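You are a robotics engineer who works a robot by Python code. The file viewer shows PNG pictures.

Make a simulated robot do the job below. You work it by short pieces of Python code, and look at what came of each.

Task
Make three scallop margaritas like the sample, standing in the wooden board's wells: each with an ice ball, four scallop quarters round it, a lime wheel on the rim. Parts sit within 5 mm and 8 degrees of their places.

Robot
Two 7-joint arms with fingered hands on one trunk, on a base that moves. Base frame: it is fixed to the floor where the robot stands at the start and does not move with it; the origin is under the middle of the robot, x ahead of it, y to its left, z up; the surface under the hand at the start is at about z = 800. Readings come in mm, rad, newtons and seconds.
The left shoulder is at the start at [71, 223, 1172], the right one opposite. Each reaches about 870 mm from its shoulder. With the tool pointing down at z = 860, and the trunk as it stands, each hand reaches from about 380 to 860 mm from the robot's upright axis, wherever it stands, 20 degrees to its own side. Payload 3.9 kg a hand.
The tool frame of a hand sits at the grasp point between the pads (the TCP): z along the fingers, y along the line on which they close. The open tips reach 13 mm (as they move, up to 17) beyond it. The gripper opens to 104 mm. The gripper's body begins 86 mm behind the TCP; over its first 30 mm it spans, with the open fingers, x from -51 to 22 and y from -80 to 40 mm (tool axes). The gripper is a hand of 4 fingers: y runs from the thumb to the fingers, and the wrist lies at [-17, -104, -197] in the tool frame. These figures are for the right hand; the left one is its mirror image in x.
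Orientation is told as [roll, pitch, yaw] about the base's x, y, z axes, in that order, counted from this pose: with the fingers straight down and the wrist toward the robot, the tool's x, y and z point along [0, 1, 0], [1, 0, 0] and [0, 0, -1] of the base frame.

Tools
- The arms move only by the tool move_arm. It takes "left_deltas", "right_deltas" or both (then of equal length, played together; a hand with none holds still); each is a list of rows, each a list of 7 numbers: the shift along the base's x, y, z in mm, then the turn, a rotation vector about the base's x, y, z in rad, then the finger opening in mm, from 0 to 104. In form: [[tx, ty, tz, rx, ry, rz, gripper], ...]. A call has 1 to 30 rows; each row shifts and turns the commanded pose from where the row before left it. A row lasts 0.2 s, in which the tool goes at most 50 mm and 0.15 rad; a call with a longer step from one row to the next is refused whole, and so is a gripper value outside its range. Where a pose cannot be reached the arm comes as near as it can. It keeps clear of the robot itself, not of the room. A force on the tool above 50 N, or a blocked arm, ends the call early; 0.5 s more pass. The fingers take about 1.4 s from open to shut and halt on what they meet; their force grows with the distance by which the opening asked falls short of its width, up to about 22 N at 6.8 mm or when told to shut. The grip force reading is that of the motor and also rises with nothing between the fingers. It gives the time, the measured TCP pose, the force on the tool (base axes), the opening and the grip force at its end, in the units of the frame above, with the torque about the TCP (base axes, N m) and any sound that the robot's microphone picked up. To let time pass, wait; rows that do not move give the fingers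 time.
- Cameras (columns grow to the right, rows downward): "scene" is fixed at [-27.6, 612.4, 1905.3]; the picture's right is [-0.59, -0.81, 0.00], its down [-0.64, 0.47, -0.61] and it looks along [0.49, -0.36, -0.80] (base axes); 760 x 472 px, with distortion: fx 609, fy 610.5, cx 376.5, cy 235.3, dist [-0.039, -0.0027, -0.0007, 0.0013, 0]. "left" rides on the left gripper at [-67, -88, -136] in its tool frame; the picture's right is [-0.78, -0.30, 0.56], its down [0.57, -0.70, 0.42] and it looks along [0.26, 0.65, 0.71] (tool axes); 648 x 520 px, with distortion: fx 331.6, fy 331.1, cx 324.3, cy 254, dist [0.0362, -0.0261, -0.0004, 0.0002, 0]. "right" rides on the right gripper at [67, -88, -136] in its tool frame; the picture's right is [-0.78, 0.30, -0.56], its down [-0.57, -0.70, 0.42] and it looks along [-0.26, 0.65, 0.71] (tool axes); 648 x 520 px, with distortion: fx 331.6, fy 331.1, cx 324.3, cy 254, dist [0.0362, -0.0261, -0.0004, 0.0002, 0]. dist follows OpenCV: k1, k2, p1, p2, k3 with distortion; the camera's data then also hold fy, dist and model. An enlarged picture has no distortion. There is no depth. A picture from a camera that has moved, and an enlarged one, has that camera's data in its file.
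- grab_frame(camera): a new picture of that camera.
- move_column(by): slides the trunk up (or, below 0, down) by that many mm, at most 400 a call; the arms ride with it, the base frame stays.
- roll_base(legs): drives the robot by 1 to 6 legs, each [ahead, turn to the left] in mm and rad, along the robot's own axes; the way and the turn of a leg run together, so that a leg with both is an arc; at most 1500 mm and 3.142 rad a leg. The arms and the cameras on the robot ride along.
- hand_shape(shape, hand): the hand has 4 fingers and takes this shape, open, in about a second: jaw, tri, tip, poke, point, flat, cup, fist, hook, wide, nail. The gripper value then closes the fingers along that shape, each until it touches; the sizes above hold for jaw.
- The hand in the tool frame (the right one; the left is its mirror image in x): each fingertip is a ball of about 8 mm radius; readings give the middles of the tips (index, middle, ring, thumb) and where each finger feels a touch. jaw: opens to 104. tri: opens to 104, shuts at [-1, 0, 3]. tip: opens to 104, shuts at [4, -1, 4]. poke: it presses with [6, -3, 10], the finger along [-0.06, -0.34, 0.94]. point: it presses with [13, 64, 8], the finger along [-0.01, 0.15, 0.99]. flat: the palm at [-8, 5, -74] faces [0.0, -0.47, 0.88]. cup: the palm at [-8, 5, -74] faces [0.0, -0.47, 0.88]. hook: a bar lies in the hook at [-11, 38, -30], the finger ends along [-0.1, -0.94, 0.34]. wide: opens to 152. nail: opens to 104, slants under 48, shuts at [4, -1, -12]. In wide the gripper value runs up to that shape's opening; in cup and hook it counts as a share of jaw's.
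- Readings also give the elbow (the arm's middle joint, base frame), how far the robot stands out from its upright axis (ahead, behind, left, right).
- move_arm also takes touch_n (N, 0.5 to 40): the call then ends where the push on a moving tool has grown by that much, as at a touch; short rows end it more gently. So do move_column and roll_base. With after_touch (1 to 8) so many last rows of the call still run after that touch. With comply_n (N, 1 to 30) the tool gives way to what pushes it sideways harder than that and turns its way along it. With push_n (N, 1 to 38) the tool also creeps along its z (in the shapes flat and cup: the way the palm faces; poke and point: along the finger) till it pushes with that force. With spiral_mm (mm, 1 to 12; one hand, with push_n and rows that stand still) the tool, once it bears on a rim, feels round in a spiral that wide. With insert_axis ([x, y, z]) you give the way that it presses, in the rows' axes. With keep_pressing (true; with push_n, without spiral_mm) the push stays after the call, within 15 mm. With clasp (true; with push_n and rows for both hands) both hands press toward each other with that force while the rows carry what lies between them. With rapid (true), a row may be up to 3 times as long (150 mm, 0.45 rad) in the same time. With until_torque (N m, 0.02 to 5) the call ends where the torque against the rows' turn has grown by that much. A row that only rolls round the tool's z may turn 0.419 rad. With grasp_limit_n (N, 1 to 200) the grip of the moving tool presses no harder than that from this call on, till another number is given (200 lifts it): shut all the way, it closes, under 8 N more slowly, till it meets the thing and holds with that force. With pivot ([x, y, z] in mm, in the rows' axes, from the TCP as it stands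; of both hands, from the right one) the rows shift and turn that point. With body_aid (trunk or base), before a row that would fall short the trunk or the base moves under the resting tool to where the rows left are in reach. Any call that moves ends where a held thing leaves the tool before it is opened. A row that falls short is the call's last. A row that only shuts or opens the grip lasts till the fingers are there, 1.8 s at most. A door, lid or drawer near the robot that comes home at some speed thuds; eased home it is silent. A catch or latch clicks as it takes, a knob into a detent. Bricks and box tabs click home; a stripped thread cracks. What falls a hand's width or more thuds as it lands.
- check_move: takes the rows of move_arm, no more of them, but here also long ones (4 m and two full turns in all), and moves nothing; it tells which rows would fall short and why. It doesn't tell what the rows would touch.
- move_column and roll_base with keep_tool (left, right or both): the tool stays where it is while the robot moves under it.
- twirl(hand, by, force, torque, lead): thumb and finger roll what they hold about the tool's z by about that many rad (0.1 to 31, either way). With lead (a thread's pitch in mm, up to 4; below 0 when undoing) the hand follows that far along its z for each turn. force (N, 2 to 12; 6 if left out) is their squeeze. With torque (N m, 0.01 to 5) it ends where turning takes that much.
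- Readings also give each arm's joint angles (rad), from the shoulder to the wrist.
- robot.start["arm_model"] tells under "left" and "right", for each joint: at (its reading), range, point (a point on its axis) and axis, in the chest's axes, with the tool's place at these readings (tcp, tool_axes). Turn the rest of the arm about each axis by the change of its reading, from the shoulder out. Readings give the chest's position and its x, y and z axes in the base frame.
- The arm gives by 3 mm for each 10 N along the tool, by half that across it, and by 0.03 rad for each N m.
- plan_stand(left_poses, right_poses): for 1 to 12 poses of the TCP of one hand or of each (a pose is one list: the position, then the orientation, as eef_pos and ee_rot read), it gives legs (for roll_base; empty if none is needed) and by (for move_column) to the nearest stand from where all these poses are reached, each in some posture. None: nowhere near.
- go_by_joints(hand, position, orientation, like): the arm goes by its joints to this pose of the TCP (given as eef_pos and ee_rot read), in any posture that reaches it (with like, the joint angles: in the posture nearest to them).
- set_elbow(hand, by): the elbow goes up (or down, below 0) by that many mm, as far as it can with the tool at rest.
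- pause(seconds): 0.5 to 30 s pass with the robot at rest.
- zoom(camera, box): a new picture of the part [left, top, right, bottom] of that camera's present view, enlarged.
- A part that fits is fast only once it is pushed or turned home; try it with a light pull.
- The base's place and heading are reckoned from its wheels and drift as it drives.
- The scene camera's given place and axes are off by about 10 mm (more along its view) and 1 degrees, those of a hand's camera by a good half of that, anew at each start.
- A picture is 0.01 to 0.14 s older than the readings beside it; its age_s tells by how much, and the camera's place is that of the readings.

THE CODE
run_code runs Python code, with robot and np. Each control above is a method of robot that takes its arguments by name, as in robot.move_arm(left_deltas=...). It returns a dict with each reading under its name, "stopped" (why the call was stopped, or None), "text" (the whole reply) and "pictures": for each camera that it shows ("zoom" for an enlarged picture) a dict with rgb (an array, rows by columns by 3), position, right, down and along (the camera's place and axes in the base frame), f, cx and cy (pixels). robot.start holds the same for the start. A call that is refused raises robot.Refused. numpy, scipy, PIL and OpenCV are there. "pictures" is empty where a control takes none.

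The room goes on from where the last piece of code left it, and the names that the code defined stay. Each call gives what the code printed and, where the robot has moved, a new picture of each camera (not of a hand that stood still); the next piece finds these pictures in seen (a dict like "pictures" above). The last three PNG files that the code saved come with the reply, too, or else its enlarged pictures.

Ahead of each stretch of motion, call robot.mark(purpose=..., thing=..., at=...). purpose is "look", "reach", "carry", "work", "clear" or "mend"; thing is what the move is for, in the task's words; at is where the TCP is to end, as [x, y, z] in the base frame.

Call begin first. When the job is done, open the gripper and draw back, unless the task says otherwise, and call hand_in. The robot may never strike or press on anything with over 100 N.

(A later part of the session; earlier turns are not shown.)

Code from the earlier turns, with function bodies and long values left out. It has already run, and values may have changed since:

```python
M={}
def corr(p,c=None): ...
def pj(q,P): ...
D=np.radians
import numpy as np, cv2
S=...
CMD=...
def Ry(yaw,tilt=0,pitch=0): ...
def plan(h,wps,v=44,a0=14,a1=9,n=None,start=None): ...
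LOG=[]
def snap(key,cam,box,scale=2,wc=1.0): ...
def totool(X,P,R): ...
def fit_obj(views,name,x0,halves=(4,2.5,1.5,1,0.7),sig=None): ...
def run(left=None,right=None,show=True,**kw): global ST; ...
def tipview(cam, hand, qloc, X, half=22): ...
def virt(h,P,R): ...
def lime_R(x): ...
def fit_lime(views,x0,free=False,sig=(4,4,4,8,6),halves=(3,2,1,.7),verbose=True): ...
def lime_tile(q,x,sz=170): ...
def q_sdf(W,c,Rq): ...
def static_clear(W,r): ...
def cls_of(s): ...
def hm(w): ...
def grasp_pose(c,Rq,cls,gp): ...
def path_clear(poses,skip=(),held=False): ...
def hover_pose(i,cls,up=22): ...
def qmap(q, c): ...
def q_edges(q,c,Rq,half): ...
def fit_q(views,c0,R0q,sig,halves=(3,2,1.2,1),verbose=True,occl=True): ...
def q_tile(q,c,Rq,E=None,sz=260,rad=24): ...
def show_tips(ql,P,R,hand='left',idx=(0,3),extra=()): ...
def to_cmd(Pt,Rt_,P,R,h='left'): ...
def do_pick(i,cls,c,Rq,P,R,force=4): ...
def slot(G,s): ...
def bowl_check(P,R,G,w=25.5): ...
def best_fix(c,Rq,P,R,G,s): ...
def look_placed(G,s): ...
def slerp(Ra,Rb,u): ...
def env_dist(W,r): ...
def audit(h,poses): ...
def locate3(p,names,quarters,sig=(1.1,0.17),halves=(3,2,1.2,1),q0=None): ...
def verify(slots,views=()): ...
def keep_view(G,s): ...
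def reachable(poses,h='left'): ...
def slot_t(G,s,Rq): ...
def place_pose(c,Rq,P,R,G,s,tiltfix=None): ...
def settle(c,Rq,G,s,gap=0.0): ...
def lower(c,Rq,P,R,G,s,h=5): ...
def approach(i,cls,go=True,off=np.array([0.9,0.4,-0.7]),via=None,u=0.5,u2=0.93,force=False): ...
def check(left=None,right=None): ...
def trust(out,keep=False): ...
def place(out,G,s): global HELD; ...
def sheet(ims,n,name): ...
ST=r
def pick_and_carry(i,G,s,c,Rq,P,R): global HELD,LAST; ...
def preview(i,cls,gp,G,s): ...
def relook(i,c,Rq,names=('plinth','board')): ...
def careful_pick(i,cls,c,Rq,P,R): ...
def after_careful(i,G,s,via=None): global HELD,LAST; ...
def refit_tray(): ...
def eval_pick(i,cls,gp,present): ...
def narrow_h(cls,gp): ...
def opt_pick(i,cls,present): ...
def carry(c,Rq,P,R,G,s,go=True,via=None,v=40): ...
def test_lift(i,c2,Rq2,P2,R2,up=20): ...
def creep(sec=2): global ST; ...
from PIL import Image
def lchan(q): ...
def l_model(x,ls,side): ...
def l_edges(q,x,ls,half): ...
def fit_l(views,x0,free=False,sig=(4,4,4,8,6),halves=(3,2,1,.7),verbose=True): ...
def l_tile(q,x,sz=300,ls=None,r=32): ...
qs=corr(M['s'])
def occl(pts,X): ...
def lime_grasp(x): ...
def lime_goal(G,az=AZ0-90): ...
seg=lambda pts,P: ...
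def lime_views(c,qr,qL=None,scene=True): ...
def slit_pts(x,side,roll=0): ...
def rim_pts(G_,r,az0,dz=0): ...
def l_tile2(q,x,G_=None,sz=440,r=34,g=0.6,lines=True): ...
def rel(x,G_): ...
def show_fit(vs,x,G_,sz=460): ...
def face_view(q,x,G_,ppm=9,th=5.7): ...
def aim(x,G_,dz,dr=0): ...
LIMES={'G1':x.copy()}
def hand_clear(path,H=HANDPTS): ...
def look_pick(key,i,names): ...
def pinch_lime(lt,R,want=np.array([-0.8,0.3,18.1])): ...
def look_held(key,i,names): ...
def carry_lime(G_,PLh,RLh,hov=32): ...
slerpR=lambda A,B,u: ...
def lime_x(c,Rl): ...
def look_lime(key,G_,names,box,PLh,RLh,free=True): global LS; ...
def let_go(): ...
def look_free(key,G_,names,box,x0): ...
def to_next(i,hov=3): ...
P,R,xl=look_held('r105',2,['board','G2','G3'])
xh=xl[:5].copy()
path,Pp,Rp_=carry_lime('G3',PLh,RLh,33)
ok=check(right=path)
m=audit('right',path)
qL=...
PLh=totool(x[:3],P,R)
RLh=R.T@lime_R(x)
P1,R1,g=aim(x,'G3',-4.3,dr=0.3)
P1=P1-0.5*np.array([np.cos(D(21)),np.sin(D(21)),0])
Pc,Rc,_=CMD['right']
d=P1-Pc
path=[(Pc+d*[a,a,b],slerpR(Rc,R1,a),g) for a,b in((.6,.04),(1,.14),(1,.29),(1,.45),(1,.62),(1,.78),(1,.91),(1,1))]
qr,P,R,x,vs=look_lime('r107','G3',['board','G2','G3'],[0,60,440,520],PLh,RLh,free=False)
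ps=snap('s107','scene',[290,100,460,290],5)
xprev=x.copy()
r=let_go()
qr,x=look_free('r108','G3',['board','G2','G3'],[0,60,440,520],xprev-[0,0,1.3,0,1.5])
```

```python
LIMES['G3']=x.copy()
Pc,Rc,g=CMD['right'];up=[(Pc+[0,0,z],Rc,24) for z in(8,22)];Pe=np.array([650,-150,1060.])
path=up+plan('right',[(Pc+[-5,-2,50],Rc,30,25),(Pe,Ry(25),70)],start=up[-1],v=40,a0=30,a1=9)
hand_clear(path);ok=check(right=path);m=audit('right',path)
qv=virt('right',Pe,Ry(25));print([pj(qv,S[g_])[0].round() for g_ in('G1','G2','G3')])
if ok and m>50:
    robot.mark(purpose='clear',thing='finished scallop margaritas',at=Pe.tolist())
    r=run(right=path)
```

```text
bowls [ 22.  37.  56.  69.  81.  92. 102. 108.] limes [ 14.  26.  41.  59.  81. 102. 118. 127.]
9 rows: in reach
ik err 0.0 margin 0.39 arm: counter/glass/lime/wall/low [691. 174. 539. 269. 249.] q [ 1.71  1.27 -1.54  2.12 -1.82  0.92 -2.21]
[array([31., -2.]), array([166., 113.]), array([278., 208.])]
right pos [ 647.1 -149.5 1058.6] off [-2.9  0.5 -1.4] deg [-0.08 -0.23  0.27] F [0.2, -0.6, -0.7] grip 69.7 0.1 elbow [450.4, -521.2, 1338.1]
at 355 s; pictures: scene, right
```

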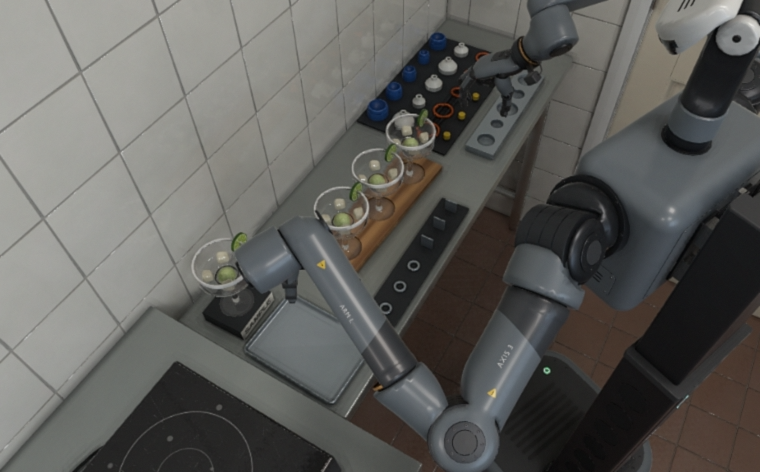

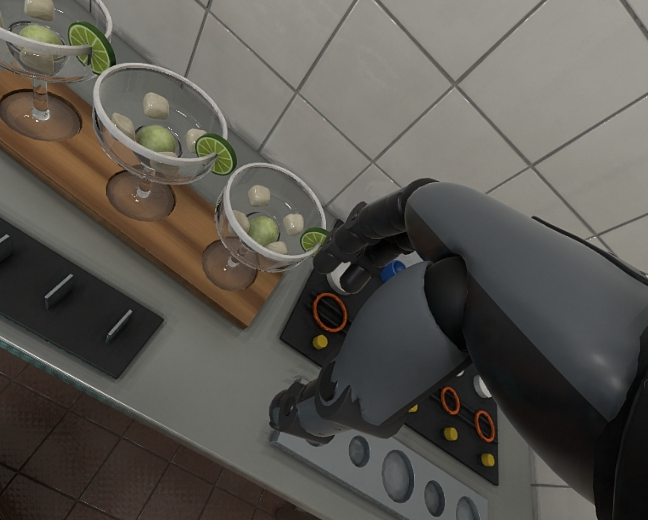

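```python
p=snap('r109','right',[0,0,360,340],3);qr,_=locate3(p,['board','G1','G2','G3'],[])
ps=snap('s109','scene',[180,90,460,320],4);qsf=corr(ps)
for G_ in('G1','G2','G3'): print(S[G_],end=' ');fit_obj([qsf,qr],G_,S[G_],sig=[3,3,.5])
print('sample',S['g0'],end=' ');fit_obj([qsf],'g0',S['g0'],sig=[3,3,.02])
for G_ in('G1','G2','G3'):
    vs=lime_views(LIMES[G_][:3],qr,None);x=fit_l(vs,LIMES[G_],free=True,sig=(2,2,2,5,5),halves=(2,1,.7),verbose=False);print(G_,'lime',rel(x,G_))
ims=[]
for G_,k in(('G1','r98'),('G2','r103'),('G3','r108')):
    q,_=locate3(M[k],['board','G1','G2'] if G_=='G1' else ['board','G2','G3'],[])
    for s_ in(45,135,-135,-45):
        c0,R0q=slot(G_,s_);vv=[q,tipview('scene','right',qs,c0)];print(G_,s_,end=' ');c,Rq,E=fit_q(vv,c0,R0q,[3,3,.4,1,1,8]);ims+=[q_tile(vv[0],c,Rq,E[0],150),q_tile(vv[1],c,Rq,E[1],150)]
sheet(ims,8,'b.png');Image.fromarray(ps['rgb']).save('a.png')
print({k:v for k,v in S.items()})
```

```text
locate right [-0.14  0.07 -0.02 -0.03 -0.08  0.14] sd [0.17 0.16 0.16] n 249 med 0.06 quarters 0 med nan
[678.91 204.83 956.51] fit G1 [679.04 204.61 956.55] [(88, np.float64(0.06)), (35, np.float64(0.08))]
[724.17  77.95 956.47] fit G2 [724.13  77.99 956.5 ] [(97, np.float64(0.07)), (89, np.float64(0.06))]
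[768.83 -49.21 956.44] fit G3 [768.78 -49.32 956.57] [(98, np.float64(0.16)), (97, np.float64(0.06))]
sample [692.16 469.28 976.57] fit g0 [692.14 469.29 976.57] [(77, np.float64(0.05))]
G1 lime r 54.47 az -68.6 dz -5.09 yaw-az 1.5 lean -0.0
G2 lime r 54.88 az -67.8 dz -5.04 yaw-az -0.5 lean -0.0
G3 lime r 55.55 az -68.2 dz -5.08 yaw-az 0.2 lean -0.2
locate right [ 0.17  0.83 -0.02 -0.14  0.14  0.24] sd [0.07 0.1  0.14] n 133 med 0.05 quarters 0 med nan
G1 45 quarter d [ 0.74  0.52  0.28 -0.79  0.27  2.92] n [49, 34] med 0.18
G1 135 quarter d [ 0.05  1.85  0.03  0.09  0.34 -0.06] n [44, 0] med 0.16
G1 -135 quarter d [-0.61 -0.63  0.45 -0.83 -0.39  0.78] n [54, 56] med 0.27
G1 -45 quarter d [-0.   -2.02  0.52  0.21  0.55 -2.44] n [51, 56] med 0.20
locate right [-0.14  0.11 -0.57 -0.09  0.11 -0.01] sd [0.08 0.1  0.12] n 138 med 0.05 quarters 0 med nan
G2 45 quarter d [ 0.38  1.06  0.14 -0.47  0.57  1.4 ] n [49, 38] med 0.23
G2 135 quarter d [ 0.67 -1.14 -0.07  0.05  0.12 -0.78] n [44, 0] med 0.33
G2 -135 quarter d [-0.93 -0.05  0.94  0.01 -0.19  2.61] n [52, 51] med 0.34
G2 -45 quarter d [ 0.57 -1.19  0.07 -0.51  0.84 -0.21] n [51, 56] med 0.22
locate right [-0.17 -0.09 -0.47 -0.11  0.02  0.03] sd [0.09 0.11 0.15] n 134 med 0.05 quarters 0 med nan
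G3 45 quarter d [ 0.05  0.43  0.19  0.05 -0.11 -0.4 ] n [51, 30] med 0.21
G3 135 quarter d [ 2.76  0.71  0.01  0.03 -0.17  1.46] n [29, 0] med 0.25
G3 -135 quarter d [ 1.51 -0.41 -0.02  0.52 -0.44 -3.64] n [52, 56] med 0.19
G3 -45 quarter d [ 0.5  -0.61  0.04  0.68  0.54 -1.32] n [56, 56] med 0.18
{'board': array([724.71,  77.78, -70.8 , 399.58, 109.77, 817.03]), 'slate': array([563.94,  86.08, -67.14, 369.46,  70.95, 800.48]), 'plinth': array([692.11, 469.03, -65.22, 108.86,  99.54, 831.04]), 'w1': array([680.28, 205.22]), 'w2': array([724.63,  77.79]), 'w3': array([768.97, -49.63]), 'Rw': array([37.64]), 'g0': array([692.16, 469.28, 976.57]), 'g1': array([775.81, 332.21, 944.6 ]), 'g2': array([830.09, 204.61, 944.64]), 'g3': array([908.3 ,  48.89, 944.68]), 'rim': array([56.04, 52.78,  7.39]), 'b1': array([503.71, 226.01, 826.96]), 'b2': array([527.83, 168.93, 826.98]), 'b3': array([551.93, 111.86, 826.98]), 'Rb': array([17.95]), 'G2': array([724.17,  77.95, 956.47]), 'G3': array([768.83, -49.21, 956.44]), 'G1': array([678.91, 204.83, 956.51])}
at 355 s; pictures: b.png, a.png
```

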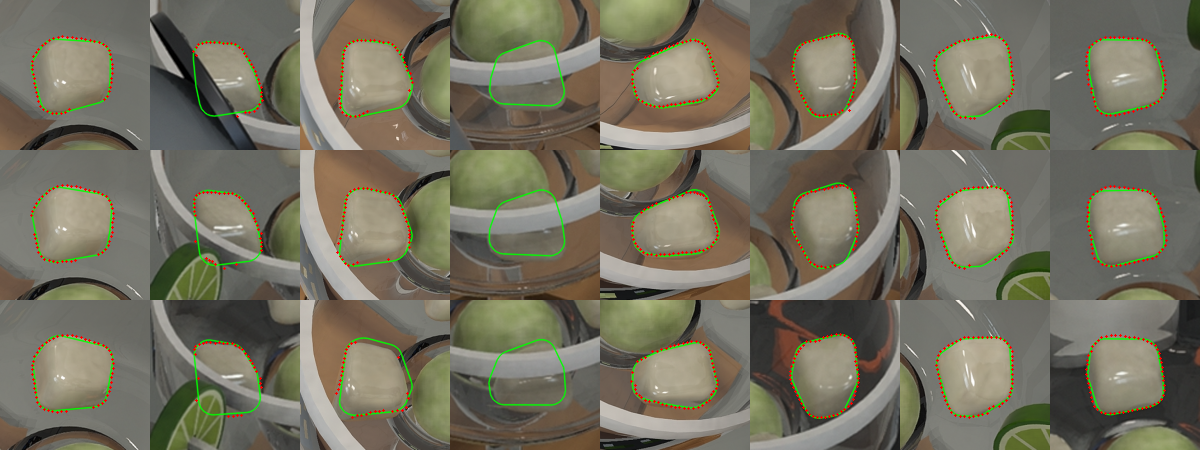

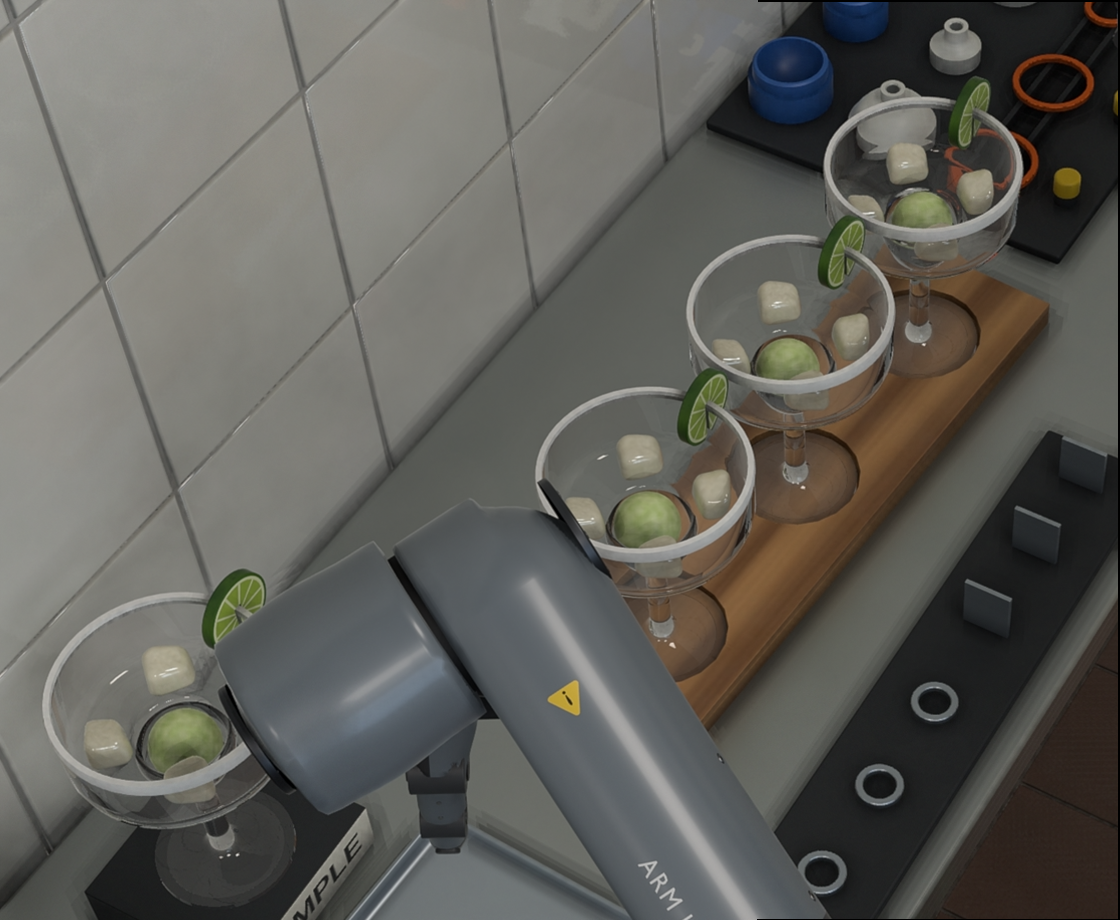

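```python
ims=[]
for k in('r106','r107'):
    q,_=locate3(M[k],['board','G2','G3'],[])
    for s_ in(135,-135):
        c0,R0q=slot('G3',s_);print(k,s_,end=' ');c,Rq,E=fit_q([q],c0,R0q,[3,3,.4,1,1,8]);ims.append(q_tile(q,c,Rq,E[0],260))
sheet(ims,4,'b.png')
print(ST['left_grip_width'],ST['right_grip_width'],ST.get('left_touch'),ST.get('right_touch'),ST['left_eef_pos'],ST['right_eef_pos'])
print([ (t,[l for l in tx.split('\n') if 'sound' in l.lower() or 'thud' in l.lower()]) for t,tx in LOG if t>305 and('thud' in tx.lower() or 'sound' in tx.lower())])
```

```text
locate right [-0.08  0.39 -0.99 -0.01  0.16  0.01] sd [0.1  0.1  0.15] n 143 med 0.04 quarters 0 med nan
r106 135 quarter d [ 1.34 -0.32 -0.03  0.01  0.19 -0.96] n [45] med 0.32
r106 -135 quarter d [ 1.4  -0.24  0.17 -0.04 -0.05 -1.86] n [54] med 0.17
locate right [-0.74 -0.34 -0.51 -0.14  0.06 -0.  ] sd [0.09 0.11 0.15] n 131 med 0.07 quarters 0 med nan
r107 135 quarter d [ 1.62 -0.31 -0.05  0.18  0.12  0.78] n [46] med 0.42
r107 -135 quarter d [ 1.4  -0.33  0.21 -0.15  0.1  -3.56] n [53] med 0.20
59.9 69.7 None None [544.8, 398.4, 1029.5] [647.1, -149.5, 1058.6]
[]
at 355 s; pictures: b.png
```

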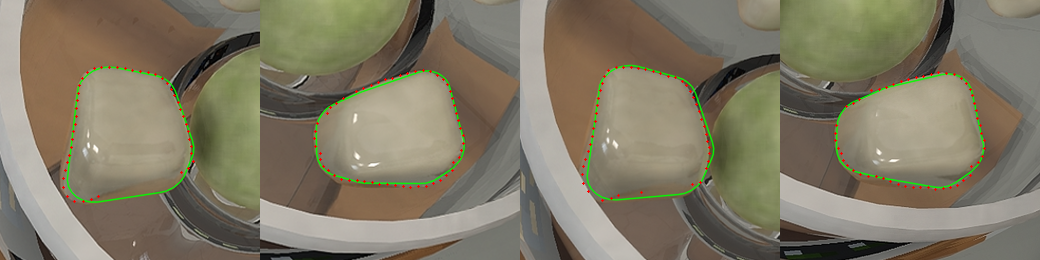

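Request:
hand_in()

```text
Handed in.
```

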